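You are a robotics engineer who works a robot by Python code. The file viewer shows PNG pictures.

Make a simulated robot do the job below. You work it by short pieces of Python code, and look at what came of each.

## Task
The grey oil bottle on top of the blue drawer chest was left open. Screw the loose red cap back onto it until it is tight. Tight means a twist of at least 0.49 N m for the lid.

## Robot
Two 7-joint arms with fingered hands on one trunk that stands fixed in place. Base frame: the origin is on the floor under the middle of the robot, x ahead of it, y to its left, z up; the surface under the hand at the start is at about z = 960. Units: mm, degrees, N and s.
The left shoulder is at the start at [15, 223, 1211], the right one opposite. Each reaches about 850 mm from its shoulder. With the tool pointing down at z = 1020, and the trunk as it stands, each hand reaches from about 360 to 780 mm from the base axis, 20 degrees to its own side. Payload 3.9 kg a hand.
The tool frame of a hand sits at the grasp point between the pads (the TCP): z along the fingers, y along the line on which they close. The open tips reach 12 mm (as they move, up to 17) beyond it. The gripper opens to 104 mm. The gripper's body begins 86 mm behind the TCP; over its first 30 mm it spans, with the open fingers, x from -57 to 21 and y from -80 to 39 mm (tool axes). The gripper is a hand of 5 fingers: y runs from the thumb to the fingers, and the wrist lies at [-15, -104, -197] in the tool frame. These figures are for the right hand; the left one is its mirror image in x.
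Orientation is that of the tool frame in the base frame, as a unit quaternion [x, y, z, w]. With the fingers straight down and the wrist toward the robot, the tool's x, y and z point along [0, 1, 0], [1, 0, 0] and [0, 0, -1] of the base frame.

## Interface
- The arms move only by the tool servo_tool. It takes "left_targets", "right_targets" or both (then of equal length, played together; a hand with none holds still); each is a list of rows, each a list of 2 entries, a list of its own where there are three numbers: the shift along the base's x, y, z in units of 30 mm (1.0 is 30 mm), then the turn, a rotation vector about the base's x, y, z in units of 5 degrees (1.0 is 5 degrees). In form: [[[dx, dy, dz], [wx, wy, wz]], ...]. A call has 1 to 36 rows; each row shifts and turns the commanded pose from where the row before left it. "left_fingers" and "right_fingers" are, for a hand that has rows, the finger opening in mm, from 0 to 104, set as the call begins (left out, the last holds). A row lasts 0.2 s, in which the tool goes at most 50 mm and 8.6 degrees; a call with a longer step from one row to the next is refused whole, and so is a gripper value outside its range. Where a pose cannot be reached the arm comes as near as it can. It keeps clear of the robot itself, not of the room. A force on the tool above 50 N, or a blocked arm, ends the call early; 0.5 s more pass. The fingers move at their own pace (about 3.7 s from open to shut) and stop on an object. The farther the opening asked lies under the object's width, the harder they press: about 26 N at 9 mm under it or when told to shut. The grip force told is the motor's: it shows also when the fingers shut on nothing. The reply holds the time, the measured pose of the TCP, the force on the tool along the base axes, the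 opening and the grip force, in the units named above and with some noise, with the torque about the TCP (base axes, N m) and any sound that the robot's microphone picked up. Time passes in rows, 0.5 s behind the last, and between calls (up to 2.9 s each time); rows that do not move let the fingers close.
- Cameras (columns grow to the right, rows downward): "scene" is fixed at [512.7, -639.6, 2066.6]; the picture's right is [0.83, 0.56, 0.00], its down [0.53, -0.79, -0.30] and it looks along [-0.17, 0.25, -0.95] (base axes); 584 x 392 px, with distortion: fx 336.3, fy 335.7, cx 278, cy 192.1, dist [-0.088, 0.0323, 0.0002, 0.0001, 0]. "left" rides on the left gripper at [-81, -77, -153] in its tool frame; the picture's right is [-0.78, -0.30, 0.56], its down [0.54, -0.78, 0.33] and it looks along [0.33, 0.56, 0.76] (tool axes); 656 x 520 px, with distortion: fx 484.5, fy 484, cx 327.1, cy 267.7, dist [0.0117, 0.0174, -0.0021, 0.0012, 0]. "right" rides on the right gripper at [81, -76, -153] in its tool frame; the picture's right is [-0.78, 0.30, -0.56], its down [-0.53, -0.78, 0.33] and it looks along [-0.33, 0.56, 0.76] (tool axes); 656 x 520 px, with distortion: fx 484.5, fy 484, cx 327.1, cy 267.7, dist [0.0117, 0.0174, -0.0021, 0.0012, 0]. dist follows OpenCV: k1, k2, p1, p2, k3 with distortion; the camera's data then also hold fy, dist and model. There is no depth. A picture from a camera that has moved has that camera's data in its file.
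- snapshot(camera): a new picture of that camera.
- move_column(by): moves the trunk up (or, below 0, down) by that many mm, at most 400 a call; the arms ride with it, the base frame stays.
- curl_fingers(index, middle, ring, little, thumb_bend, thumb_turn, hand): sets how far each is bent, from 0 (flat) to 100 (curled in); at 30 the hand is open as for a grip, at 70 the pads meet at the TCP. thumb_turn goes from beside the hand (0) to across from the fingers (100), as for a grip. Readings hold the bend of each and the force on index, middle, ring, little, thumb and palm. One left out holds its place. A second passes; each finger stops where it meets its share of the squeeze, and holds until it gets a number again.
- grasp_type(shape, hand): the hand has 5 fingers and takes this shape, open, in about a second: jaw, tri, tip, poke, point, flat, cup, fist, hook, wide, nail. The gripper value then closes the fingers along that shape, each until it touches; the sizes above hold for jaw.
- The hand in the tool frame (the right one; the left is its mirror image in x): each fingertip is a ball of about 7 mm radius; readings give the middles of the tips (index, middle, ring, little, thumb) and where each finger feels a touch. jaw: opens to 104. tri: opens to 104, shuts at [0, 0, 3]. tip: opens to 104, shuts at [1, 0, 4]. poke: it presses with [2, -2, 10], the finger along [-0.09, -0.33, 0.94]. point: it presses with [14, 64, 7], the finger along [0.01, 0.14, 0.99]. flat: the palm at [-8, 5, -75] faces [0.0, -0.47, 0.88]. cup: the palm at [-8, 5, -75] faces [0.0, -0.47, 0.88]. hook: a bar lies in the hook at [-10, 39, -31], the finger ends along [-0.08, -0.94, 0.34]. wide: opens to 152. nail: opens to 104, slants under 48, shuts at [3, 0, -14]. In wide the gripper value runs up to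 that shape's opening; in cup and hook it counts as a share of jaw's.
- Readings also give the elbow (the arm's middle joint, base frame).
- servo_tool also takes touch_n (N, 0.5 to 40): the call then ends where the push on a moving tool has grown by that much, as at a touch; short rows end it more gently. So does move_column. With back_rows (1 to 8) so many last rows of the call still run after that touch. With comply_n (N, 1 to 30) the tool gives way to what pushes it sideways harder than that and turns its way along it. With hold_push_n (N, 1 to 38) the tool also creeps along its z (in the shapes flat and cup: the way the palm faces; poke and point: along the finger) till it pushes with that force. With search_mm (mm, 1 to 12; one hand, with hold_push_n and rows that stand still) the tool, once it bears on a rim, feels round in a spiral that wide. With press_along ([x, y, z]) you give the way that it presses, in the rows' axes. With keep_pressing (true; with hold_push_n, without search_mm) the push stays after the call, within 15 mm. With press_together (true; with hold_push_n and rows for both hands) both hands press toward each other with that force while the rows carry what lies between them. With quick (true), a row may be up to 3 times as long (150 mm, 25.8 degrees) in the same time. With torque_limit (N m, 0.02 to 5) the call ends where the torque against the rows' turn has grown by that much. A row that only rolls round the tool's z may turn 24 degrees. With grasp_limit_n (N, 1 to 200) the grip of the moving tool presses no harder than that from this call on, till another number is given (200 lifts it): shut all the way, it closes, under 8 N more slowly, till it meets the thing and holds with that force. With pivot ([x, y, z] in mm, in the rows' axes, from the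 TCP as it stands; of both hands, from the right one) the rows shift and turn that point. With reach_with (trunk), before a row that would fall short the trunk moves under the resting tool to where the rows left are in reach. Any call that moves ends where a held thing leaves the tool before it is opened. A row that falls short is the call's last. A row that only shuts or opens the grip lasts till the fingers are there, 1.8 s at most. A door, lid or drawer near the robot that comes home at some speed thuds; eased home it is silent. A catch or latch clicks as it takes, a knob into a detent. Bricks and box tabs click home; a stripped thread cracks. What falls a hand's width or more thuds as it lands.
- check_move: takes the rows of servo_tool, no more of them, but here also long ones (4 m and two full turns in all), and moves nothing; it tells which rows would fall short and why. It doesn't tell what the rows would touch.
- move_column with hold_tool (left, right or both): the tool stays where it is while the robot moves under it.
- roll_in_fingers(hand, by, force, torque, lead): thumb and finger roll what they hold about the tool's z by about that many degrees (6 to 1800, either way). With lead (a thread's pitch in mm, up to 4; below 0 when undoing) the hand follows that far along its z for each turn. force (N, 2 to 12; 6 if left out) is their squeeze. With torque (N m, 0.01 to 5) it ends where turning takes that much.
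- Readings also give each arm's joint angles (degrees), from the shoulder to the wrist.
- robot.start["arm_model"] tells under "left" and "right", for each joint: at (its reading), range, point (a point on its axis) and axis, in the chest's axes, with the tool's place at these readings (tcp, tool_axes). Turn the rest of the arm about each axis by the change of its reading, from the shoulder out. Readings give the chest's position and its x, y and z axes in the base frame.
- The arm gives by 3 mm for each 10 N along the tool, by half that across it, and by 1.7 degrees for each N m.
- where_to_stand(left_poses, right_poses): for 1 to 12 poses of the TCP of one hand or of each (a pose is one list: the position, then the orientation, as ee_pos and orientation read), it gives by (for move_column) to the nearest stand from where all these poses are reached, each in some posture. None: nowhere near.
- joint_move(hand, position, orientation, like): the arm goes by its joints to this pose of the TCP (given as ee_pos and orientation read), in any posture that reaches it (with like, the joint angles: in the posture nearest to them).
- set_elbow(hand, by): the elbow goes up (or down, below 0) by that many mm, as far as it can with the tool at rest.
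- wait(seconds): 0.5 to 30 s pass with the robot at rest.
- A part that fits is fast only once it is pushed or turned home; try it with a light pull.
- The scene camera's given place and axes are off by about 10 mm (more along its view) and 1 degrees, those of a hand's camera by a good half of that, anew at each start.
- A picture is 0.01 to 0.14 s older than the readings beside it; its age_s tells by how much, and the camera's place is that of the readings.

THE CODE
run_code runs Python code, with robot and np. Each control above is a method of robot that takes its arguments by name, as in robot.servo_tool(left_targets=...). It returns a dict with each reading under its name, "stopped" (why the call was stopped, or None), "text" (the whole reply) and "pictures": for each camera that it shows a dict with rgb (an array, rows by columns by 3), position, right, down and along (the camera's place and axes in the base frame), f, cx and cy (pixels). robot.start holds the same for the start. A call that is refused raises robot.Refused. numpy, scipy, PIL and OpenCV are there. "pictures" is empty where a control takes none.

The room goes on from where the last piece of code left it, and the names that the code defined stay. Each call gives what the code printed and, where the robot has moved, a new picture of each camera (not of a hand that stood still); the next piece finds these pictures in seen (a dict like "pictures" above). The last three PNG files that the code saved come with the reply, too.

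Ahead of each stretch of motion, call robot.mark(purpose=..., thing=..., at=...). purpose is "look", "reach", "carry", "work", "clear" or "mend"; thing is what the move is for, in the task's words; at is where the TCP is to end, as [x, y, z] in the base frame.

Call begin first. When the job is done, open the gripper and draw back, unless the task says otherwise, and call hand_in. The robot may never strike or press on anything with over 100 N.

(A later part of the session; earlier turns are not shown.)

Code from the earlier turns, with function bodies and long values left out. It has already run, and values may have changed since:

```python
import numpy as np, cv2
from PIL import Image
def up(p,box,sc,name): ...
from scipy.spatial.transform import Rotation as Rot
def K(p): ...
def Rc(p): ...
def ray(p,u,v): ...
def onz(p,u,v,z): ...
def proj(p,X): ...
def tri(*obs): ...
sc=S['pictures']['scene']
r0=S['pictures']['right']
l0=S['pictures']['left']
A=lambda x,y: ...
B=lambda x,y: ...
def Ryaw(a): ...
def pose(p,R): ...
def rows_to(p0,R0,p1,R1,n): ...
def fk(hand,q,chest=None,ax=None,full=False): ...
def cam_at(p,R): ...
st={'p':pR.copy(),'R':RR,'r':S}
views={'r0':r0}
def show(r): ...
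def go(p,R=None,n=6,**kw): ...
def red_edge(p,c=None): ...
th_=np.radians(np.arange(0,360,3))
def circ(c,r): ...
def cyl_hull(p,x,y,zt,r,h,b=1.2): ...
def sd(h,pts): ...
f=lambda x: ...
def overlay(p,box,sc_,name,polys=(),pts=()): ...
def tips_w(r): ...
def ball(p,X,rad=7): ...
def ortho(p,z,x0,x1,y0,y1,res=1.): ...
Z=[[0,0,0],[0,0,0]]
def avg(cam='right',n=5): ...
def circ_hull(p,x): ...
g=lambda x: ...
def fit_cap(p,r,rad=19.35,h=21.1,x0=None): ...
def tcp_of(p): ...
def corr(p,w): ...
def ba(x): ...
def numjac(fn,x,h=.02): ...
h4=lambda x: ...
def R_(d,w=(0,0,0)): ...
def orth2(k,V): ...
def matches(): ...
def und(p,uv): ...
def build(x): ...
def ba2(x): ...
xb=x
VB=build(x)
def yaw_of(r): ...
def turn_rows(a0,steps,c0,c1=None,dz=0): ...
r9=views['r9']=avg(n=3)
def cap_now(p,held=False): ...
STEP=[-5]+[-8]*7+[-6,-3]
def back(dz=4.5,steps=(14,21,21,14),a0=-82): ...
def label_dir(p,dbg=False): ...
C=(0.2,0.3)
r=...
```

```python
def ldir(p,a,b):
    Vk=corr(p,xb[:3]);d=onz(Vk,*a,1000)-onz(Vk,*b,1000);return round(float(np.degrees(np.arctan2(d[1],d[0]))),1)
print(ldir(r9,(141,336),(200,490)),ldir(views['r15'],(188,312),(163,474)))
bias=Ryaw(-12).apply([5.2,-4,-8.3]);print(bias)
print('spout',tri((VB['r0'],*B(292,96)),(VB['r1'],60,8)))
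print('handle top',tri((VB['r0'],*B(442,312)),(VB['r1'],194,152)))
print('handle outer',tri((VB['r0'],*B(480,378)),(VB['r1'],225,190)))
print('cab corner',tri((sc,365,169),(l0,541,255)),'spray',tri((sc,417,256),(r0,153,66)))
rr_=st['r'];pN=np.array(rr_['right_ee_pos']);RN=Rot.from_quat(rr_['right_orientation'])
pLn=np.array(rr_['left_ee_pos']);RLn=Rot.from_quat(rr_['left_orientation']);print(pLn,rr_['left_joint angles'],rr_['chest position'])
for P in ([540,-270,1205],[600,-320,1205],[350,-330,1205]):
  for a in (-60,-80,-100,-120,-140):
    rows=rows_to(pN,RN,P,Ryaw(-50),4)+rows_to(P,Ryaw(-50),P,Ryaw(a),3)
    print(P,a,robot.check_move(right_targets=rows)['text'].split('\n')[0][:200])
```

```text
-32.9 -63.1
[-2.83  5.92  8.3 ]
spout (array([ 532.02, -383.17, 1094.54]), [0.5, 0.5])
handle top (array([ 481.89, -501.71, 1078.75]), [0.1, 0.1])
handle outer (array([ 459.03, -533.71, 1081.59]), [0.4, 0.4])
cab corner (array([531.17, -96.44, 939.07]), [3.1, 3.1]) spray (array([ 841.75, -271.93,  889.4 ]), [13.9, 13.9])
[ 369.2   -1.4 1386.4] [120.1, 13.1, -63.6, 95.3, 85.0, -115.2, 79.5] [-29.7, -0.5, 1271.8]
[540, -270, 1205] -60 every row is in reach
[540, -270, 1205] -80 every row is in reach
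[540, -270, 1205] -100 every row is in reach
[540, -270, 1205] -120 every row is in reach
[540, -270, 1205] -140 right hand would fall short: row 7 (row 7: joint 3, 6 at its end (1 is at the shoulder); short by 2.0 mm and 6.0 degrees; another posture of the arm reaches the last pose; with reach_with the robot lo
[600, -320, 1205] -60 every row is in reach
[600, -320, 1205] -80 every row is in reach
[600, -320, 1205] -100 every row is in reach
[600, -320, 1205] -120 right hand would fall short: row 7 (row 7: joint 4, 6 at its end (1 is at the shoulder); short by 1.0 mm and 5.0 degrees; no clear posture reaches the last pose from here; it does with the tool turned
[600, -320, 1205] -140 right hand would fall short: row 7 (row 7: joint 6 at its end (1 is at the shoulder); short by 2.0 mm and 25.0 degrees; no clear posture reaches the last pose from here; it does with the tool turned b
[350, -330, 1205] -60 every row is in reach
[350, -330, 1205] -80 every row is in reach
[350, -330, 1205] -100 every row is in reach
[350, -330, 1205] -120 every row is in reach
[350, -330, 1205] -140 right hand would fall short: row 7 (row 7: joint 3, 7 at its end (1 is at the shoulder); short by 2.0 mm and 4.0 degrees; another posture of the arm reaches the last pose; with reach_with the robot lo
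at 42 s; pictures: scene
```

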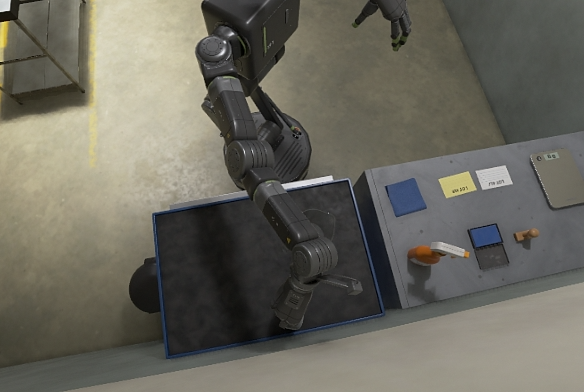

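```python
def Rside(az,pitch=0):
    a=np.radians(az);p=np.radians(pitch);z=np.array([np.cos(a)*np.cos(p),np.sin(a)*np.cos(p),-np.sin(p)]);y=np.array([-np.sin(a),np.cos(a),0])
    return Rot.from_matrix(np.array([np.cross(y,z),y,z]).T)
for az in(-45,-55,-65):
  for pit in (0,15):
    Rg=Rside(az,pit);zz=Rg.as_matrix()[:,2];G=np.array([527,-285,1060])-20*zz;P=G-90*zz
    rows=rows_to(pLn,RLn,P,Rg,12)+rows_to(P,Rg,G,Rg,3)
    print(az,pit,robot.check_move(left_targets=rows)['text'].split('\n')[0][:260])
# top-down map from the scene camera, bias removed
scb=dict(sc);scb['position']=sc['position']+[8,-14,0]
o=ortho(scb,965,200,900,-800,-50,.8)[::-1].copy()
def mp(x,y): return (int((x-200)/.8),int((-50-y)/.8))
for x_ in range(200,900,100): cv2.line(o,mp(x_,-800),mp(x_,-50),(90,90,0),1);cv2.putText(o,str(x_),mp(x_,-790),0,.5,(255,255,0))
for y_ in range(-800,-50,100): cv2.line(o,mp(200,y_),mp(900,y_),(90,90,0),1);cv2.putText(o,str(y_),mp(200,y_),0,.5,(255,255,0))
Image.fromarray(np.clip(o*1.6,0,255).astype(np.uint8)).save('a.png')
V0=dict(VB['r0']);V0['position']=V0['position']+Ryaw(0).apply([5.2,-4,-8.3])
print('left lip inner',[onz(V0,*q,968) for q in[(2,148),(287.6,143)]],'front lip inner',[onz(V0,*q,968) for q in[(1,375),(36,518)]])
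print('jug rim',[onz(V0,*B(*q),1100).round() for q in[(292,96),(252,190),(275,265),(380,327),(460,303),(490,230),(455,158),(390,116)]])
```

```text
-45 0 left hand would fall short: row 14, 15 (row 14: the arm would meet the robot's body; short by 21.0 mm and 0.0 degrees; the last pose is in reach with the trunk moved by -100.0 mm; with reach_with the robot looks for a place from which the rows are in reach)
-45 15 every row is in reach
-55 0 left hand would fall short: row 15 (row 15: the arm would meet the robot's body; short by 5.0 mm and 0.0 degrees; another posture of the arm reaches the last pose; with reach_with the robot looks for a place from which the rows are in reach)
-55 15 every row is in reach
-65 0 every row is in reach
-65 15 every row is in reach
left lip inner [array([ 535.92, -241.18,  968.  ]), array([ 814.45, -517.02,  968.  ])] front lip inner [array([ 326.12, -377.36,  968.  ]), array([ 229.69, -473.39,  968.  ])]
jug rim [array([ 530., -378., 1100.]), array([ 473., -389., 1100.]), array([ 446., -415., 1100.]), array([ 446., -471., 1100.]), array([ 481., -500., 1100.]), array([ 529., -496., 1100.]), array([ 555., -462., 1100.]), array([ 554., -422., 1100.])]
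at 42 s; pictures: scene, a.png
```

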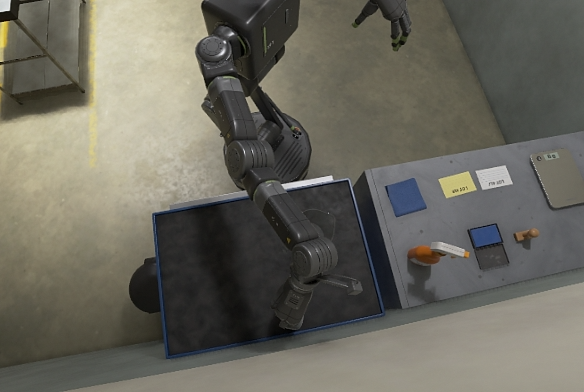

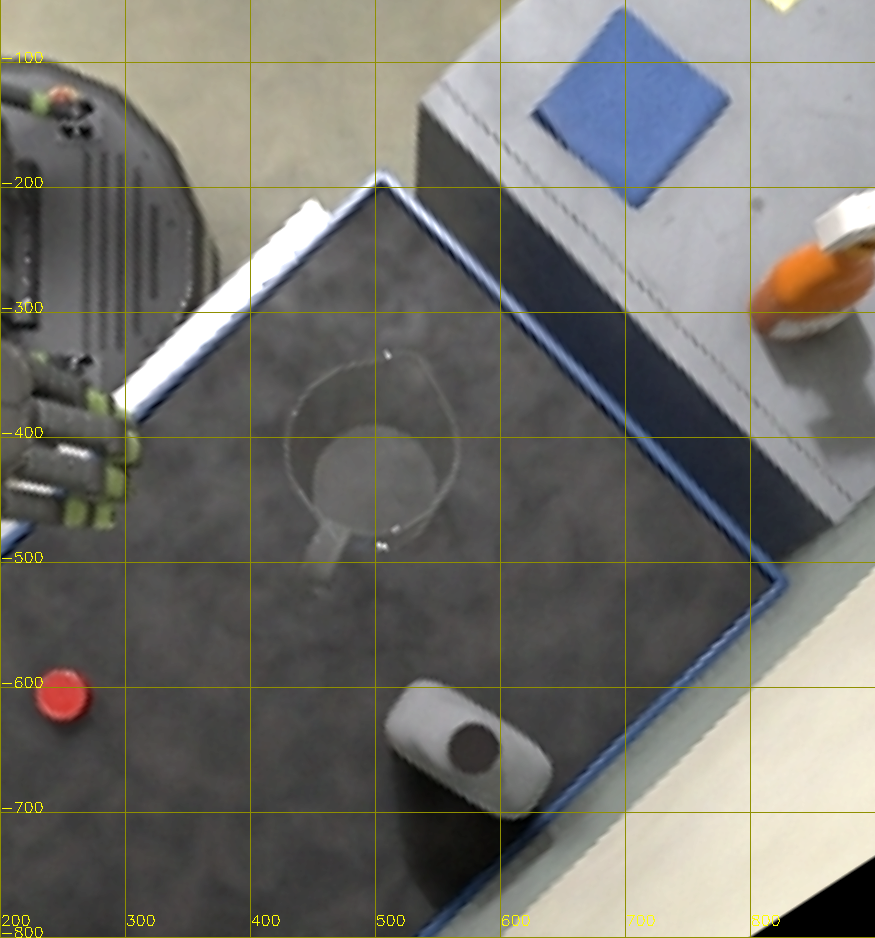

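```python
from scipy.interpolate import CubicSpline
jug=np.r_[np.array([500,-443])+60*np.c_[np.cos(th_),np.sin(th_)],[[530,-378],[515,-380],[542,-395],[456,-530],[445,-535]]]
def bot_sd(c,az,P):
    a=np.radians(az);d=P-np.array(c[:2]);u=abs(d@[np.cos(a),np.sin(a)])-47;v=abs(d@[-np.sin(a),np.cos(a)])-15
    return (np.hypot(np.maximum(u,0),np.maximum(v,0))+np.minimum(np.maximum(u,v),0)-12).min()
def ease(n,k=4):
    v=np.minimum(1,np.minimum(np.arange(1,n+1)/k,np.arange(n,0,-1)/k));return np.r_[0,np.cumsum(v)/v.sum()]
def spl(W,n,k=4):
    W=np.array(W,float);s_=np.r_[0,np.cumsum(np.linalg.norm(np.diff(W[:,:3],axis=0),axis=1))];return CubicSpline(s_/s_[-1],W,bc_type='natural')(ease(n,k))
def prow(P): return [R_(d[:3],(0,0,d[3])) for d in np.diff(P,axis=0)]
W=[[564,-647.5,1192,-79],[612,-585,1203,-70],[650,-500,1205,-66],[640,-410,1205,-68],[585,-335,1203,-72],[521,-290,1198,-73.5]]
P=spl(W,22);print([round(bot_sd(q,q[3]+18.5,jug)) for q in P])
lift=[R_([0,0,3.2],(0,0,.5))]*6
print(robot.check_move(right_targets=lift+prow(P))['text'])
Rg=Rside(-55,15);zz=Rg.as_matrix()[:,2];G=np.array([521,-290,1055])-15*zz;PG=G-100*zz;print(G,PG)
e_=np.diff(ease(17,3));wl=(Rg*RLn.inv()).as_rotvec(degrees=True);print(np.linalg.norm(wl)*e_.max())
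Lrows=[R_((PG-pLn)*a,wl*a) for a in e_]+[Z]*5
print(robot.check_move(right_targets=lift+prow(P),left_targets=[Z]*6+Lrows)['text'])
```

```text
[93, 90, 85, 77, 69, 62, 55, 48, 44, 40, 38, 38, 39, 42, 45, 46, 46, 43, 37, 30, 26, 27, 29]
every row is in reach
right fingertips at the last pose, as now bent (base frame): [[535.0, -313.0, 1192.0], [518.0, -316.0, 1193.0], [495.0, -295.0, 1261.0], [483.0, -297.0, 1266.0], [514.0, -270.0, 1194.0]]
[ 512.69 -278.13 1058.88] [ 457.29 -199.01 1084.76]
5.440278836740866
every row is in reach
left fingertips at the last pose, as now bent (base frame): [[507.0, -169.0, 1091.0], [506.0, -166.0, 1075.0], [502.0, -159.0, 1059.0], [487.0, -142.0, 1050.0], [410.0, -234.0, 1086.0]]
right fingertips at the last pose, as now bent (base frame): [[535.0, -313.0, 1192.0], [518.0, -316.0, 1193.0], [495.0, -295.0, 1261.0], [483.0, -297.0, 1266.0], [514.0, -270.0, 1194.0]]
at 42 s; pictures: scene
```

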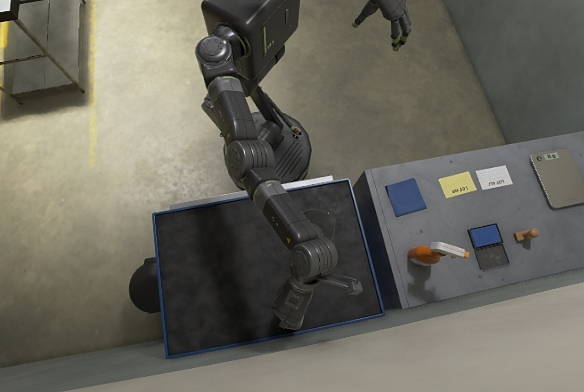

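```python
robot.mark(purpose='carry',thing='grey oil bottle',at=[521,-290,1178])
r=robot.servo_tool(right_targets=lift);show(r)
```

```text
t 44.3 stopped None pos [563.9, -648.3, 1190.3] yaw -79.1 tilt [-0.1  -0.13]
   ft_force [0.0, 0.9, -7.8]
   wrist_torque [0.02, -0.02, -0.05]
   width 30.2
   gripper_force 17.2
   finger forces [9.1, 6.5, 0.0, 0.1, 14.3, 0.0]
   fingertips [[9.4, 23.8, 3.0], [-8.6, 22.7, 4.4], [-24.6, -4.2, -65.2], [-37.0, -6.0, -70.6], [1.2, -24.6, 2.9]]
   joint angles [89.0, 39.1, -30.0, 29.0, 3.8, -90.6, 49.0]
   elbow [272.0, -424.0, 1285.1]
  + right_touch [[8.4, 19.7, 4.4], [-7.3, 19.0, 4.5], None, None, [1.7, -18.6, 3.5]]
  + right joints allow a turn about the tool's z of [0.0, -70.0]
at 44 s; pictures: scene, right
```

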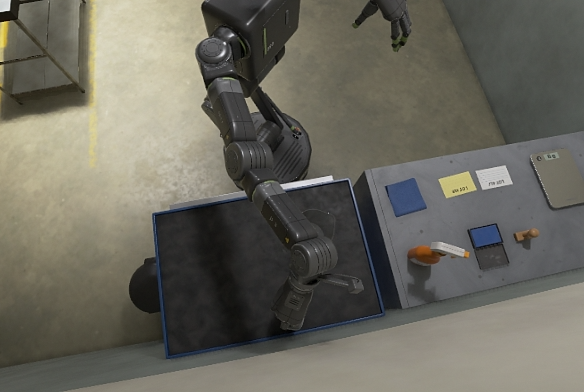

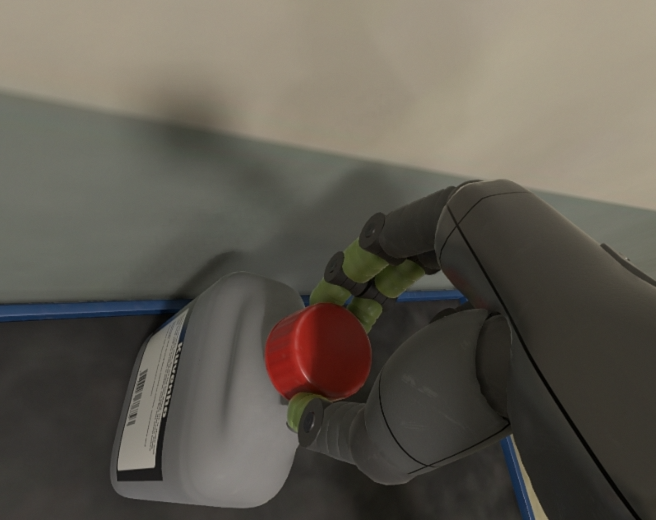

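```python
cap_now(seen['right'],True)
r=robot.servo_tool(right_targets=prow(P),left_targets=Lrows,right_fingers=19,left_fingers=85);show(r)
def showL(r):
    M=Rot.from_quat(r['left_orientation']).as_matrix()
    print('L pos',r['left_ee_pos'],'z',M[:,2],'y',M[:,1])
    for k in ('ft_force','wrist_torque','width','gripper_force','finger forces','fingertips','joint angles','elbow'): print('  L',k,r.get('left_'+k))
showL(r)
```

```text
cap top [ 562.68 -657.31 1187.78] tool (corrected) [ 2.25  1.02 -4.81] tcp [ 564.66 -651.81 1191.22] 0.25
t 50.1 stopped None pos [520.6, -291.4, 1195.7] yaw -73.2 tilt [-0.47  0.05]
   ft_force [0.2, -0.1, -8.7]
   wrist_torque [-0.01, -0.04, 0.0]
   width 26.2
   gripper_force 20.7
   finger forces [11.5, 9.5, 0.0, 0.0, 19.1, 0.0]
   fingertips [[8.6, 23.3, 4.2], [-8.7, 20.3, 3.4], [-24.6, -4.2, -65.2], [-37.0, -6.0, -70.6], [0.0, -22.9, 2.8]]
   joint angles [108.0, 38.1, -94.4, 87.8, 70.3, -115.5, 113.3]
   elbow [266.3, -410.7, 1355.2]
  + right_touch [[8.3, 19.2, 4.2], [-5.9, 18.1, 4.5], None, None, [1.4, -20.0, 3.2]]
  + left joints allow a turn about the tool's z of [250.0, -70.0]
  + right joints allow a turn about the tool's z of [60.0, -190.0]
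L pos [458.4, -197.0, 1086.1] z [ 0.55 -0.79 -0.26] y [0.82 0.57 0.  ]
  L ft_force [-0.8, -0.7, -0.1]
  L wrist_torque [0.04, 0.01, -0.04]
  L width 84.1
  L gripper_force 0.0
  L finger forces [0.0, 0.0, 0.0, 0.0, 0.0, 0.0]
  L fingertips [[-6.4, 49.4, 4.6], [11.8, 50.2, 3.5], [26.9, 50.6, -0.2], [43.0, 50.6, -16.5], [-0.3, -49.5, 3.2]]
  L joint angles [59.4, 0.1, -90.1, 101.4, -17.6, -84.2, 163.7]
  L elbow [293.6, 203.2, 1106.9]
at 50 s; pictures: scene, right, left
```

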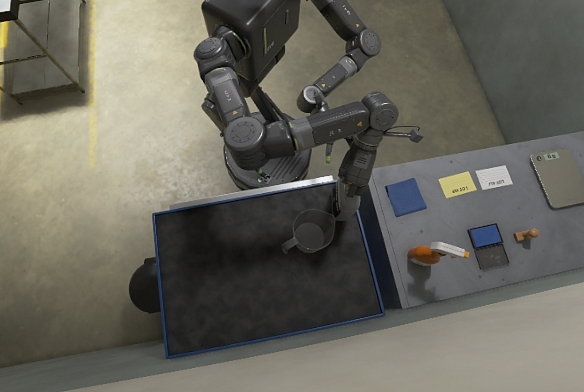

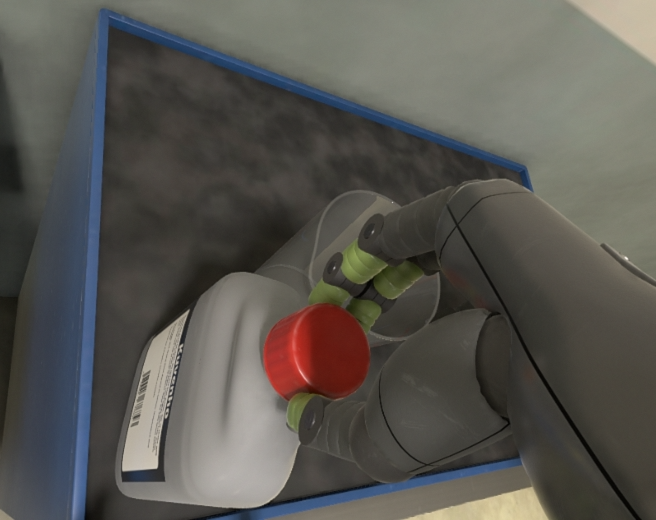

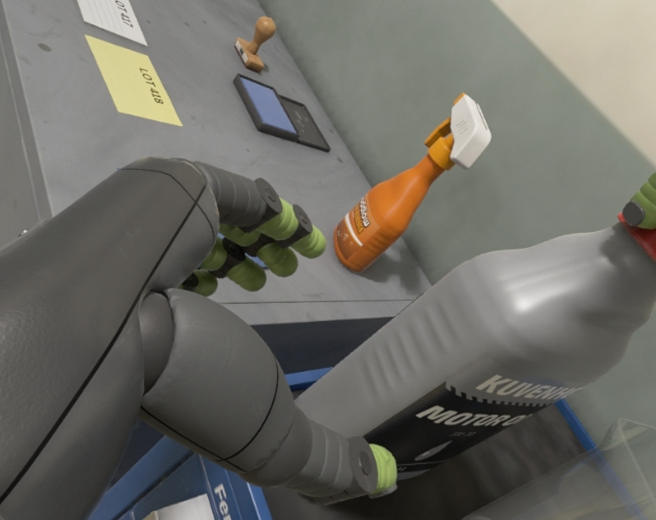

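```python
r16=views['r16']=avg(n=3);l16=avg('left',3)
cap_now(r16,True);print(ldir(r16,(188,310),(158,468)))
def rr(c,az,z,a=58,b=26):
    t=np.radians(az);u=np.array([np.cos(t),np.sin(t),0]);v=np.array([-np.sin(t),np.cos(t),0])
    x=np.sign(np.cos(th_+.01))*(a-12)+12*np.cos(th_);y=np.sign(np.sin(th_+.01))*(b-12)+12*np.sin(th_)
    return np.array([c[0],c[1],z])+np.outer(x,u)+np.outer(y,v)
def true_cam(p):
    V=corr(p,xb[:3]);V['position']=V['position']+tcp_of(V)[1]@[5.2,-4,-8.3];return V
cB=[522,-291];V=true_cam(r16)
overlay(r16,(60,170,460,520),2,'a.png',[proj(V,rr(cB,-55,z)) for z in (960,985,1125)])
overlay(l16,(256,170,656,520),2,'b.png',[proj(l16,rr(cB,-55,z)) for z in (985,1060,1125)]+[proj(l16,circ([*cB,1179],19.4))])
print(robot.check_move(right_targets=[R_([0,0,-11])]*2+turn_rows(-73.5,[-5]*13,C))['text'])
```

```text
cap top [ 520.47 -297.11 1193.06] tool (corrected) [ 2.81  0.72 -4.63] tcp [ 521.45 -291.89 1196.71] 0.24
-56.4
every row is in reach
right fingertips at the last pose, as now bent (base frame): [[509.0, -314.0, 1170.0], [499.0, -300.0, 1170.0], [507.0, -271.0, 1239.0], [500.0, -260.0, 1244.0], [538.0, -277.0, 1171.0]]
at 50 s; pictures: scene, a.png, b.png
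```

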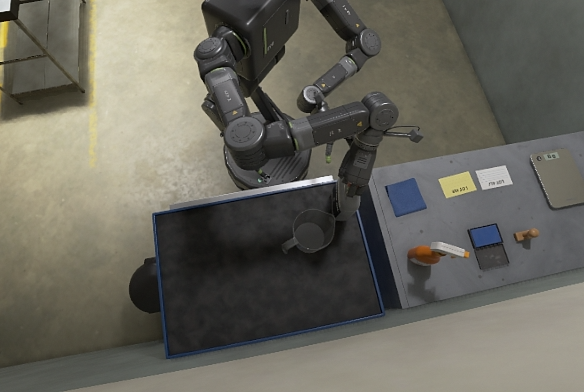

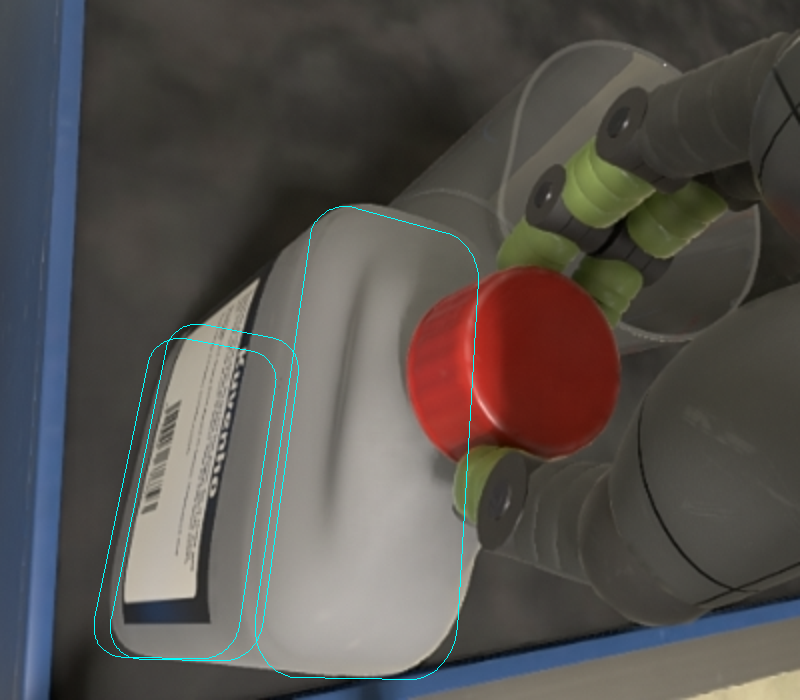

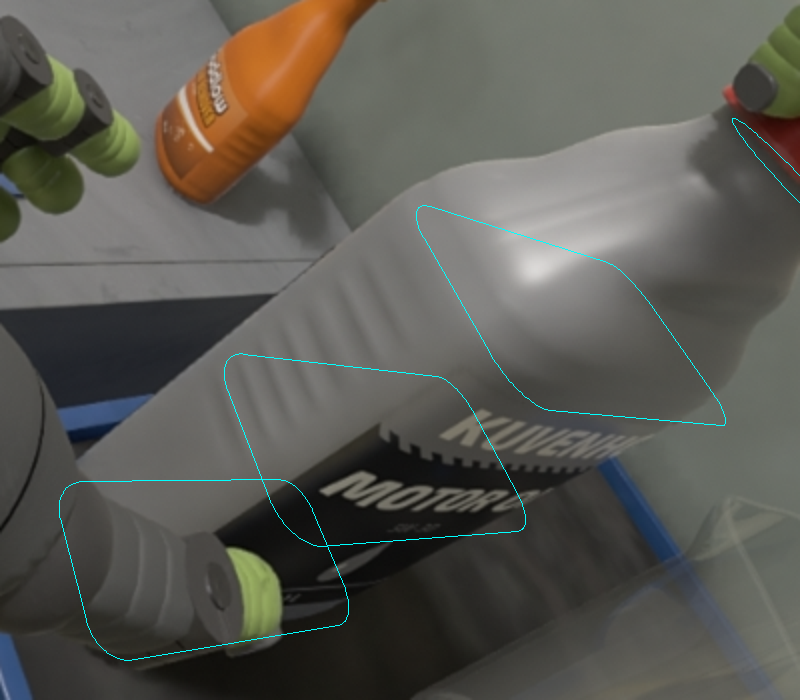

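```python
robot.mark(purpose='reach',thing='grey oil bottle',at=G.round().tolist())
dzs=[-3,-4.5,-4.5,-3,-2,-1.5,-1.2,-1.0]
e_=np.diff(ease(8,3))
r=robot.servo_tool(right_targets=[R_([0,0,d]) for d in dzs],left_targets=[R_((G-PG)*a,(0,0,-1*a)) for a in e_],left_fingers=80);show(r);showL(r)
```

```text
t 52.2 stopped None pos [521.3, -290.7, 1179.5] yaw -73.3 tilt [-0.24  0.08]
   ft_force [-1.7, 0.4, 1.6]
   wrist_torque [-0.02, -0.01, 0.0]
   width 27.0
   gripper_force 22.6
   finger forces [12.6, 11.0, 0.0, 0.0, 22.4, 0.1]
   fingertips [[8.6, 23.3, 4.2], [-9.7, 20.5, 4.7], [-24.6, -4.2, -65.2], [-37.0, -6.0, -70.6], [0.0, -22.9, 2.8]]
   joint angles [117.1, 36.6, -111.2, 88.8, 79.3, -105.1, 117.3]
   elbow [257.6, -400.0, 1388.9]
  + right_touch [[7.7, 18.8, 3.7], [-5.4, 17.7, 3.9], None, None, [0.7, -19.0, 3.1]]
  + left joints allow a turn about the tool's z of [230.0, -40.0]
  + right joints allow a turn about the tool's z of [70.0, -200.0]
L pos [513.0, -278.2, 1060.4] z [ 0.54 -0.8  -0.26] y [0.83 0.56 0.  ]
  L ft_force [0.0, -0.3, -0.2]
  L wrist_torque [0.0, 0.01, 0.01]
  L width 79.2
  L gripper_force 0.0
  L finger forces [0.0, 0.0, 0.0, 0.0, 0.1, 0.0]
  L fingertips [[-6.1, 46.7, 3.9], [10.3, 47.3, 3.5], [27.1, 48.2, -0.4], [42.0, 45.6, -14.0], [0.1, -48.0, 2.8]]
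  L joint angles [58.1, -13.4, -87.0, 73.4, -19.5, -68.4, 165.0]
  L elbow [278.1, 125.6, 1104.4]
at 52 s; pictures: scene, right, left
```

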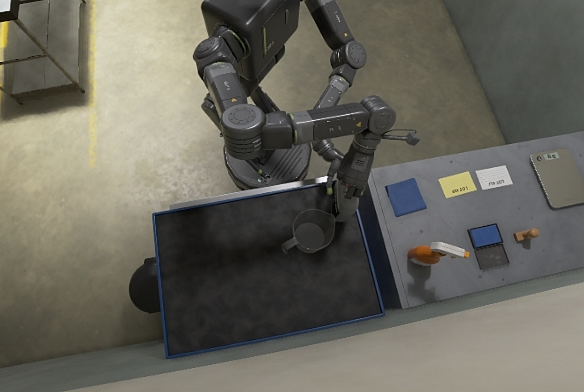

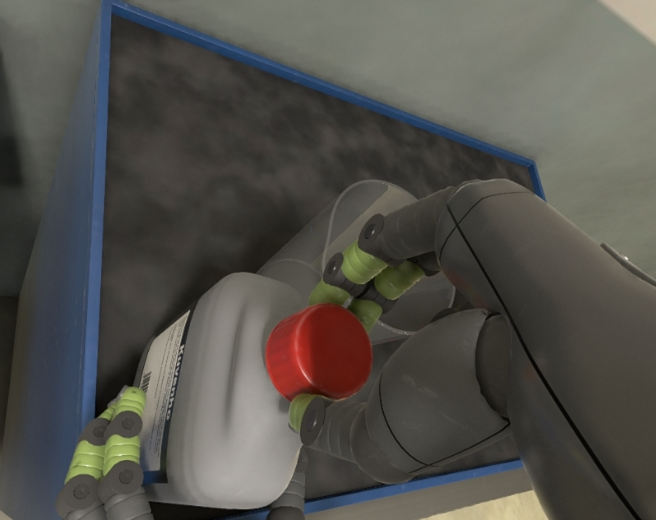

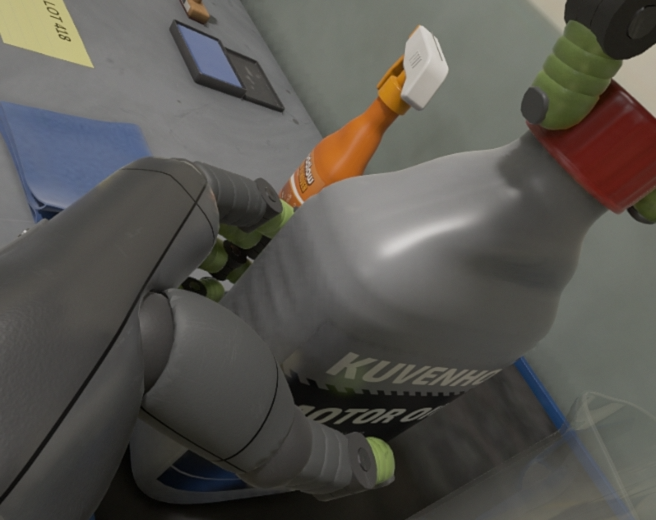

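```python
r=robot.servo_tool(left_targets=[Z],left_fingers=30);show(r);showL(r);print(r.get('left_touch'))
```

```text
t 53.7 stopped None pos [521.4, -290.8, 1179.3] yaw -73.3 tilt [-0.24  0.08]
   ft_force [-0.6, -0.3, 2.7]
   wrist_torque [-0.02, 0.02, -0.01]
   width 26.7
   gripper_force 21.7
   finger forces [13.3, 10.0, 0.0, 0.0, 22.6, 0.1]
   fingertips [[8.6, 23.3, 4.2], [-9.7, 20.5, 4.7], [-24.6, -4.2, -65.2], [-37.0, -6.0, -70.6], [-0.5, -22.6, 2.3]]
   joint angles [117.1, 36.6, -111.1, 88.9, 79.3, -105.1, 117.3]
   elbow [255.1, -401.4, 1388.6]
  + left_mean force [0.59, 0.04, 0.13]
  + left_touch [[-6.4, 28.5, 4.4], [11.1, 27.5, 4.0], [27.7, 26.4, -0.3], [42.7, 24.7, -8.8], [0.3, -29.0, 3.2]]
  + right_mean force [-1.46, -0.02, 2.7]
  + right_touch [[8.7, 19.5, 4.0], [-6.9, 18.1, 3.9], None, None, [-0.8, -19.1, 2.7]]
  + left joints allow a turn about the tool's z of [230.0, -40.0]
L pos [513.0, -278.3, 1060.5] z [ 0.54 -0.8  -0.26] y [0.83 0.56 0.  ]
  L ft_force [0.6, -0.7, 0.3]
  L wrist_torque [0.05, -0.11, -0.06]
  L width 46.0
  L gripper_force 26.0
  L finger forces [13.8, 8.2, 3.1, 0.2, 25.2, 0.1]
  L fingertips [[-6.5, 31.3, 4.3], [10.9, 31.8, 4.2], [28.4, 31.6, 0.2], [42.7, 29.5, -11.8], [-0.3, -33.5, 2.6]]
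  L joint angles [58.2, -13.5, -87.0, 73.4, -19.6, -68.4, 165.0]
  L elbow [278.1, 125.6, 1104.4]
[[-6.4, 28.5, 4.4], [11.1, 27.5, 4.0], [27.7, 26.4, -0.3], [42.7, 24.7, -8.8], [0.3, -29.0, 3.2]]
at 54 s; pictures: scene, left
```

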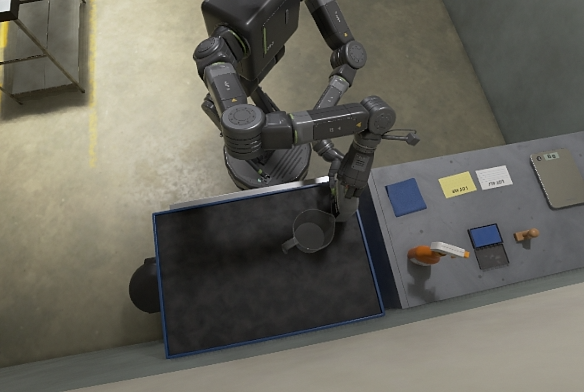

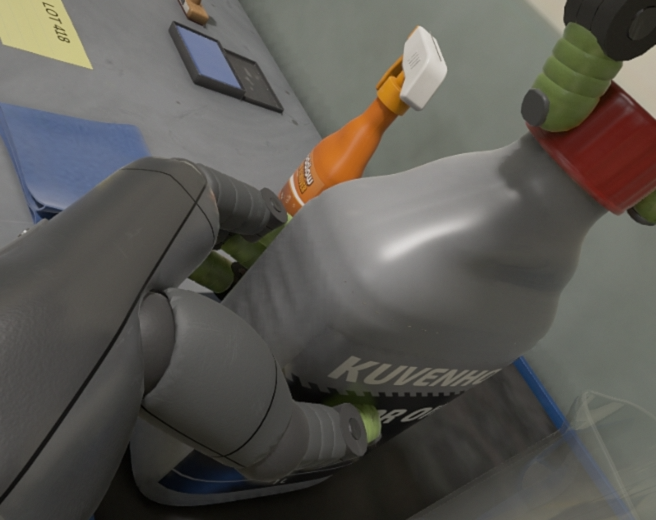

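```python
l17=avg('left',3);views['r17']=avg(n=3)
C=(2.3,.3)
rows=turn_rows(-73.5,[-3]*20,C,dz=-.4)
ck=robot.check_move(right_targets=rows)['text'];print(ck)
robot.mark(purpose='work',thing='red cap',at=[524,-289,1179])
if 'every row' in ck:
    r=robot.servo_tool(right_targets=rows,right_fingers=15,torque_limit=.6);show(r);showL(r)
```

```text
every row is in reach
right fingertips at the last pose, as now bent (base frame): [[512.0, -313.0, 1171.0], [500.0, -299.0, 1171.0], [506.0, -270.0, 1240.0], [499.0, -260.0, 1245.0], [536.0, -273.0, 1172.0]]
t 57.5 stopped stopped in row 10 (right hand): the torque grew by the amount asked; the commanded pose is now the measured one pos [520.6, -289.6, 1179.7] yaw -98.4 tilt [-0.45  0.15]
   ft_force [-0.5, -0.9, -3.4]
   wrist_torque [0.06, 0.03, 0.53]
   width 25.5
   gripper_force 25.9
   finger forces [19.6, 11.0, 0.0, 0.1, 25.1, 0.0]
   fingertips [[8.6, 23.3, 4.2], [-7.2, 21.9, 4.2], [-24.6, -4.2, -65.2], [-37.0, -6.0, -70.6], [-2.2, -23.0, 3.2]]
   joint angles [117.9, 28.1, -117.9, 75.6, 91.9, -111.3, 134.7]
   elbow [279.5, -362.0, 1401.7]
  + left_touch [[-5.7, 29.6, 3.5], [10.9, 28.2, 3.9], [28.0, 27.8, -0.7], [42.0, 26.6, -10.3], [0.7, -27.8, 3.4]]
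  + right_touch [[6.4, 18.8, 3.9], [-6.1, 17.6, 4.7], None, None, [-1.9, -19.8, 3.2]]
  + right joints allow a turn about the tool's z of [40.0, -230.0]
  + stopped in row 10 (right hand) the torque grew by the amount asked; the commanded pose is now the measured one
L pos [511.5, -276.8, 1060.4] z [ 0.51 -0.82 -0.26] y [0.85 0.53 0.01]
  L ft_force [-0.3, 3.2, 1.3]
  L wrist_torque [0.03, -0.12, -0.51]
  L width 45.0
  L gripper_force 26.6
  L finger forces [14.1, 8.3, 3.7, 1.0, 26.6, 0.1]
  L fingertips [[-6.6, 32.5, 3.5], [10.7, 32.8, 5.3], [28.0, 32.7, -0.3], [42.7, 29.5, -11.8], [-0.3, -33.5, 2.6]]
  L joint angles [58.4, -12.3, -87.2, 74.5, -19.2, -66.8, 164.7]
  L elbow [280.9, 134.5, 1106.9]
at 58 s; pictures: scene, right
```

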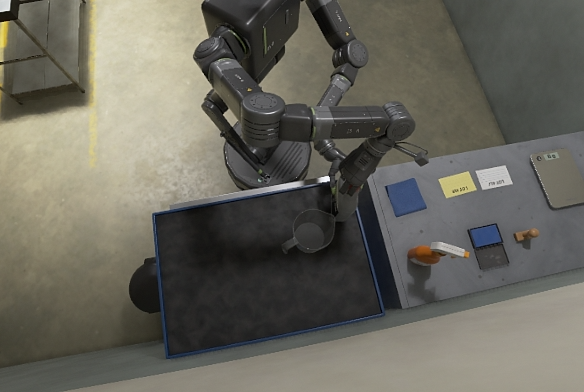

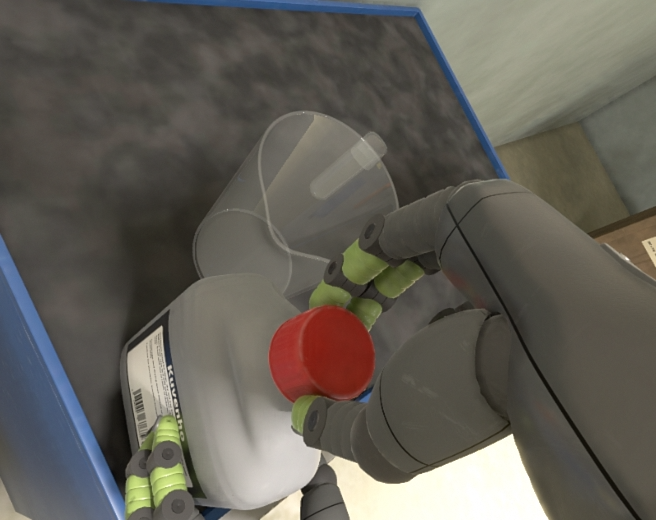

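```python
l18=avg('left',3);views['r18']=avg(n=3)
r=robot.servo_tool(right_targets=turn_rows(-98.5,[-2]*5,(1.5,.3),dz=-.6),torque_limit=.2);show(r);showL(r)
l19=avg('left',3);views['r19']=avg(n=3)
Image.fromarray(np.hstack([np.array(Image.fromarray(p['rgb']).crop((496,50,656,260)).resize((480,630),Image.BICUBIC)) for p in(l17,l18,l19)])).save('a.png')
Image.fromarray(np.hstack([np.array(Image.fromarray(views[k]['rgb']).crop((250,280,390,430)).resize((490,525),Image.BICUBIC)) for k in('r17','r18','r19')])).save('b.png')
```

```text
t 59.9 stopped stopped in row 5 (right hand): the torque grew by the amount asked; the commanded pose is now the measured one pos [521.9, -291.0, 1179.8] yaw -106.3 tilt [-0.23  0.03]
   ft_force [-0.2, -1.2, -5.7]
   wrist_torque [-0.01, 0.0, 0.58]
   width 25.1
   gripper_force 26.0
   finger forces [18.6, 11.7, 0.1, 0.0, 25.4, 0.1]
   fingertips [[9.0, 22.2, 2.9], [-7.2, 21.9, 4.2], [-24.6, -4.2, -65.2], [-37.0, -6.0, -70.6], [-3.5, -22.9, 3.2]]
   joint angles [118.4, 25.3, -121.3, 70.9, 97.0, -112.2, 139.7]
   elbow [284.6, -348.2, 1407.4]
  + left_touch [[-6.6, 28.9, 3.9], [9.7, 28.6, 3.9], [26.3, 28.0, -0.3], [41.6, 24.5, -9.6], [-1.0, -28.3, 3.5]]
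  + right_touch [[7.3, 18.7, 4.8], [-7.6, 19.4, 3.8], None, None, [-3.9, -19.3, 3.1]]
  + right joints allow a turn about the tool's z of [30.0, -240.0]
  + stopped in row 5 (right hand) the torque grew by the amount asked; the commanded pose is now the measured one
L pos [511.4, -276.7, 1061.9] z [ 0.49 -0.83 -0.26] y [0.86 0.51 0.  ]
  L ft_force [-0.2, 0.5, 0.1]
  L wrist_torque [-0.04, -0.03, -0.57]
  L width 45.0
  L gripper_force 26.3
  L finger forces [14.0, 8.2, 3.0, 1.7, 26.4, 0.0]
  L fingertips [[-6.6, 32.5, 3.5], [10.0, 32.8, 4.4], [27.9, 33.0, -0.1], [42.7, 28.8, -11.1], [-1.3, -33.5, 3.4]]
  L joint angles [58.5, -11.4, -87.3, 75.3, -19.0, -65.2, 164.5]
  L elbow [282.7, 137.4, 1106.4]
at 60 s; pictures: scene, right, a.png, b.png
```

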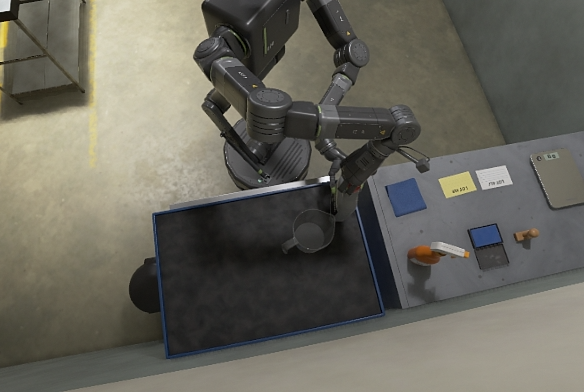

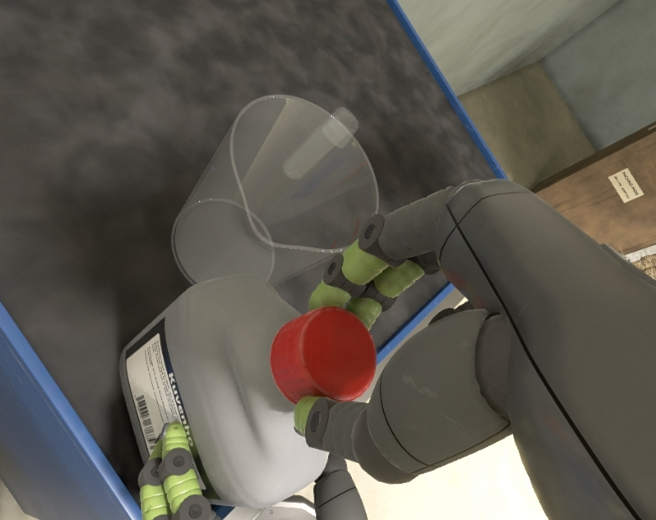

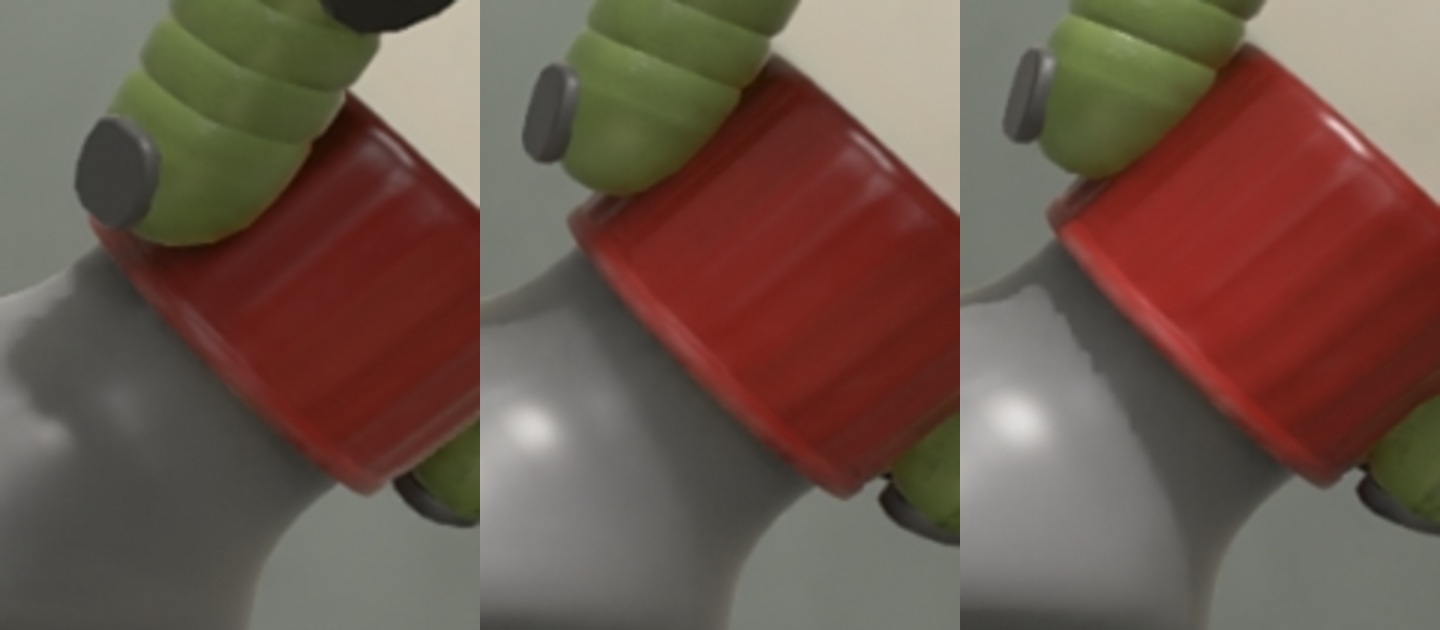

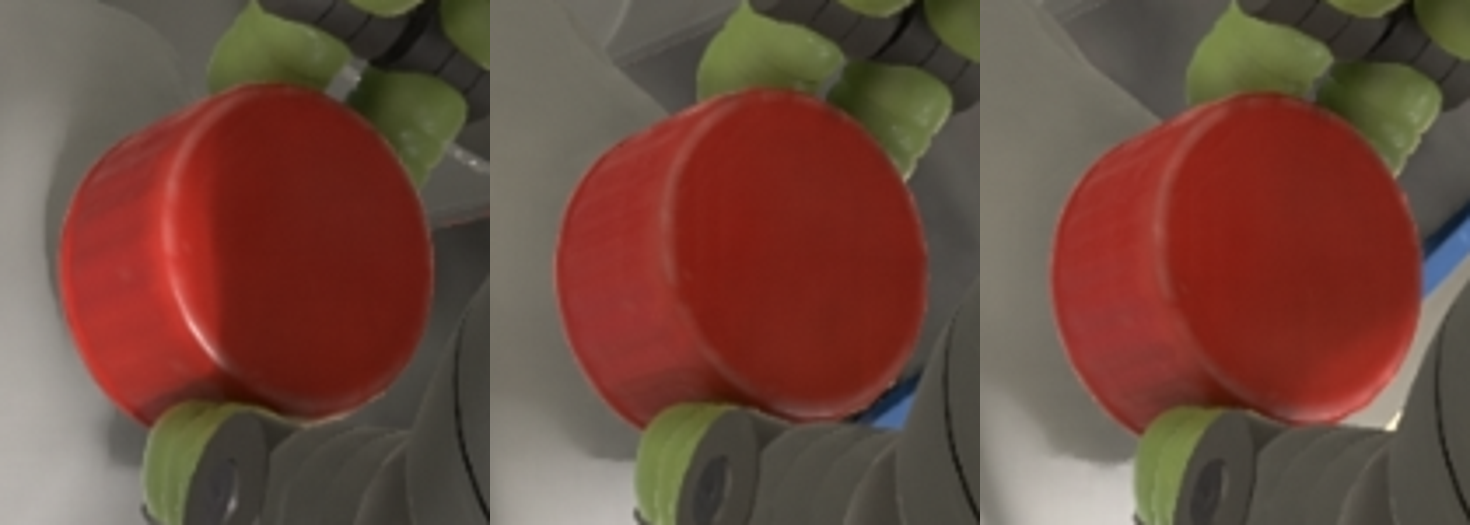

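```python
print('bottle axis',ldir(views['r19'],(162,325),(186,470)))
robot.mark(purpose='clear',thing='grey oil bottle',at=[447,-180,1092])
zz=Rot.from_quat(st['r']['left_orientation']).as_matrix()[:,2]
e_=np.diff(ease(6,3))
Lr=[Z]*4+[R_(-120*zz*a) for a in e_]
Rr=turn_rows(-106.3,[2,3,3,2],(1.5,.3),dz=-.8)+[Z]*6
r=robot.servo_tool(right_targets=Rr,left_targets=Lr,left_fingers=85);show(r);showL(r)
l20=avg('left',3);views['r20']=avg(n=3);cap_now(views['r20'],True)
```

```text
bottle axis -69.2
t 62.3 stopped None pos [521.8, -289.7, 1178.6] yaw -97.5 tilt [-0.12 -0.11]
   ft_force [0.1, -0.3, -4.9]
   wrist_torque [0.02, -0.03, -0.02]
   width 25.7
   gripper_force 26.1
   finger forces [15.4, 14.1, 0.0, 0.1, 25.1, 0.0]
   fingertips [[7.5, 23.1, 3.8], [-8.8, 22.5, 4.4], [-24.6, -4.2, -65.2], [-37.0, -6.0, -70.6], [-1.4, -22.8, 3.4]]
   joint angles [119.5, 27.7, -120.8, 76.5, 93.4, -109.0, 134.5]
   elbow [275.2, -359.5, 1409.7]
  + right_touch [[7.7, 19.2, 4.7], [-6.0, 17.7, 4.2], None, None, [0.0, -19.3, 3.0]]
  + left joints allow a turn about the tool's z of [270.0, -80.0]
  + right joints allow a turn about the tool's z of [40.0, -230.0]
L pos [453.7, -178.4, 1094.2] z [ 0.51 -0.82 -0.26] y [0.85 0.53 0.01]
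  L ft_force [0.4, -0.8, 0.4]
  L wrist_torque [-0.01, -0.03, 0.0]
  L width 86.1
  L gripper_force 0.1
  L finger forces [0.0, 0.0, 0.0, 0.1, 0.0, 0.0]
  L fingertips [[-6.1, 49.8, 4.3], [10.8, 49.9, 3.9], [28.4, 51.1, 0.1], [42.3, 51.1, -15.6], [-0.3, -50.8, 3.1]]
  L joint angles [50.9, 4.6, -80.9, 107.1, -21.1, -78.1, 152.5]
  L elbow [264.6, 229.6, 1067.3]
cap top [ 515.53 -295.96 1176.34] tool (corrected) [ 1.33  0.72 -5.69] tcp [ 520.01 -291.79 1178.91] 0.2
at 62 s; pictures: scene, right, left
```

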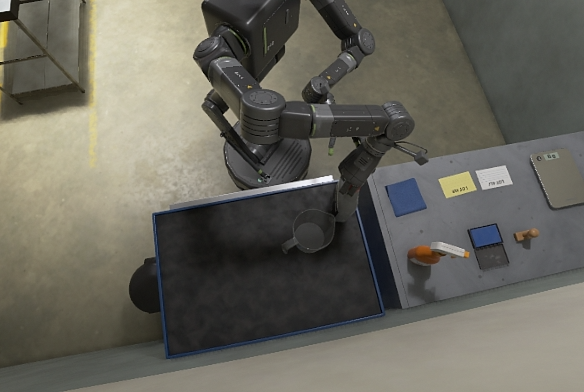

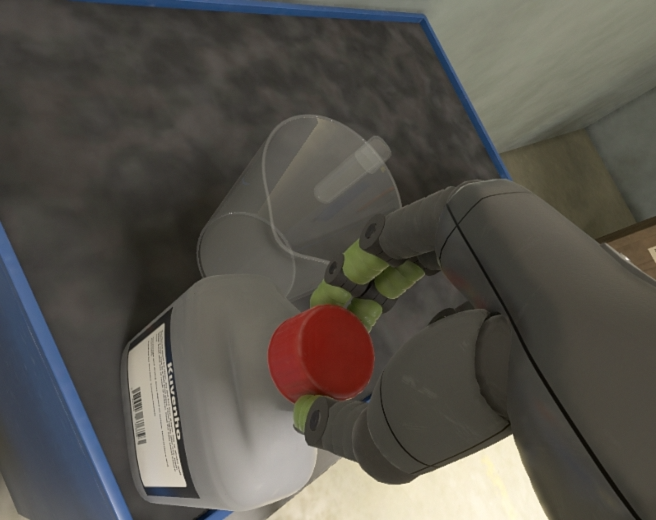

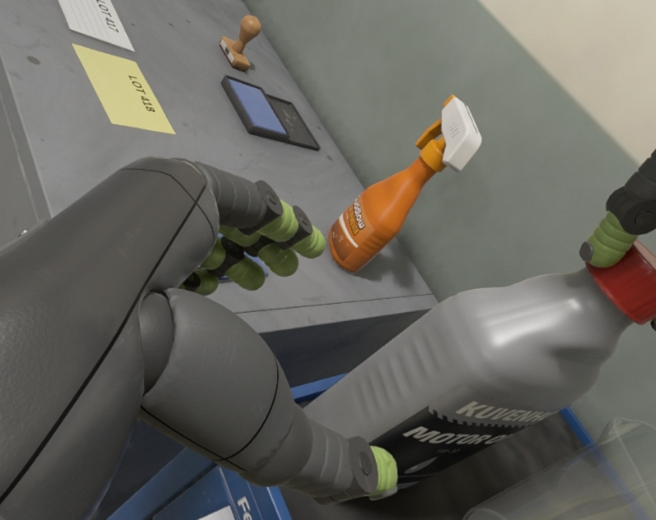

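```python
azb=ldir(views['r20'],(165,323),(186,487));print('bottle axis',azb,'rel',azb+97.5)
rel=azb+97.5;yawF=-32.5-rel
overlay(l19,(456,60,656,280),4,'a.png',[proj(l19,circ(onz(l19,570,165,1160),19.4))])
W=[[521.5,-290,1198,-92],[585,-333,1204,-82],[640,-410,1205,-75],[648,-500,1204,-72],[610,-585,1201,yawF-1],[564,-648,1190,yawF]]
P=spl(W,22);print([round(bot_sd(q,q[3]+rel,jug)) for q in P],bot_sd([521.5,-290],azb,jug))
lift=[R_([0,0,d],(0,0,a)) for d,a in zip([2,4,6,5,3],[0,.5,1.5,2,1.5])]
down=[R_([0,0,d]) for d in[-3,-3,-2.5,-2,-1.5,-1.5,-1]]
ck=robot.check_move(right_targets=lift+prow(P)+down)['text'];print(ck,yawF)
```

```text
bottle axis -62.4 rel 35.1
[29, 27, 27, 32, 40, 44, 44, 40, 38, 36, 33, 32, 34, 37, 43, 48, 52, 58, 67, 78, 88, 95, 98] 27.398995425342356
every row is in reach
right fingertips at the last pose, as now bent (base frame): [[580.0, -667.0, 1172.0], [564.0, -673.0, 1172.0], [539.0, -655.0, 1240.0], [527.0, -657.0, 1246.0], [553.0, -629.0, 1172.0]] -67.6
at 62 s; pictures: scene, a.png
```

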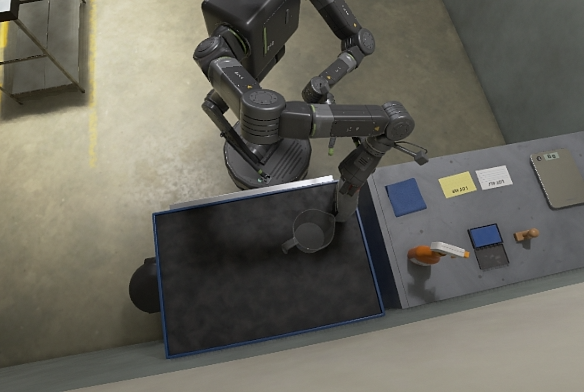

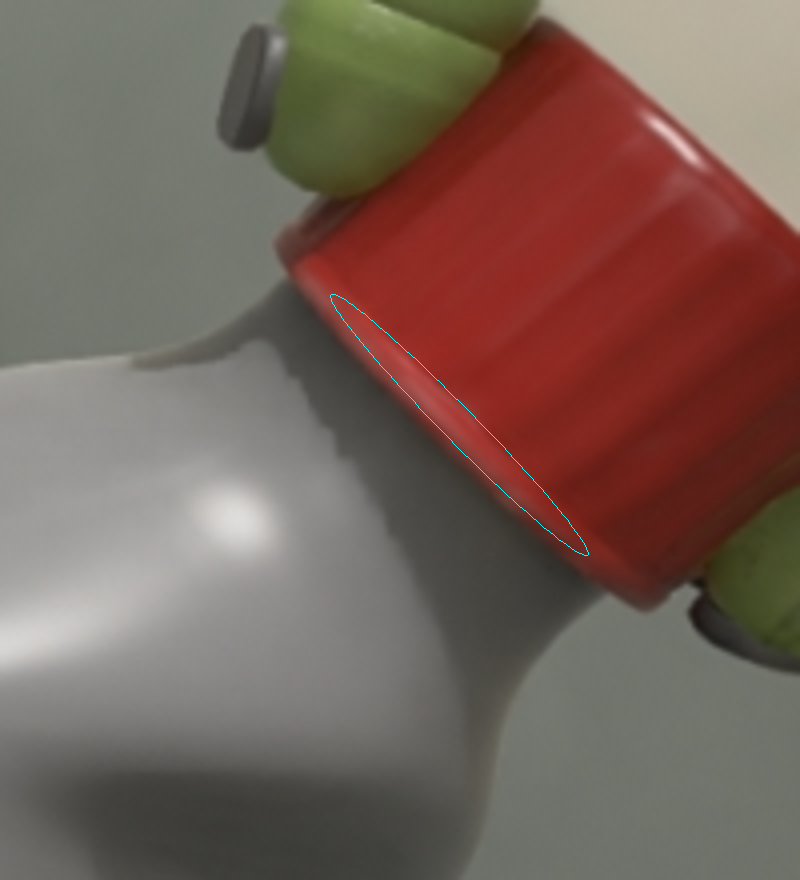

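```python
robot.mark(purpose='carry',thing='grey oil bottle',at=[564,-648,1178])
r=robot.servo_tool(right_targets=lift+prow(P)+down);show(r)
```

```text
t 69.3 stopped None pos [563.7, -649.3, 1179.8] yaw -67.4 tilt [-0.11 -0.02]
   ft_force [-0.7, 1.5, -3.7]
   wrist_torque [0.0, 0.03, 0.04]
   width 24.8
   gripper_force 26.2
   finger forces [15.0, 12.7, 0.0, 0.1, 26.0, 0.0]
   fingertips [[8.9, 23.0, 3.6], [-9.5, 20.9, 3.8], [-24.6, -4.2, -65.2], [-37.0, -6.0, -70.6], [-1.7, -22.8, 3.3]]
   joint angles [113.5, 49.8, -120.9, 39.2, 78.3, -72.2, 57.2]
   elbow [221.3, -459.4, 1351.6]
  + right_touch [[8.1, 19.0, 3.5], [-7.6, 17.9, 5.4], None, None, [-0.2, -19.3, 2.5]]
  + right joints allow a turn about the tool's z of [20.0, -60.0]
at 69 s; pictures: scene, right
```

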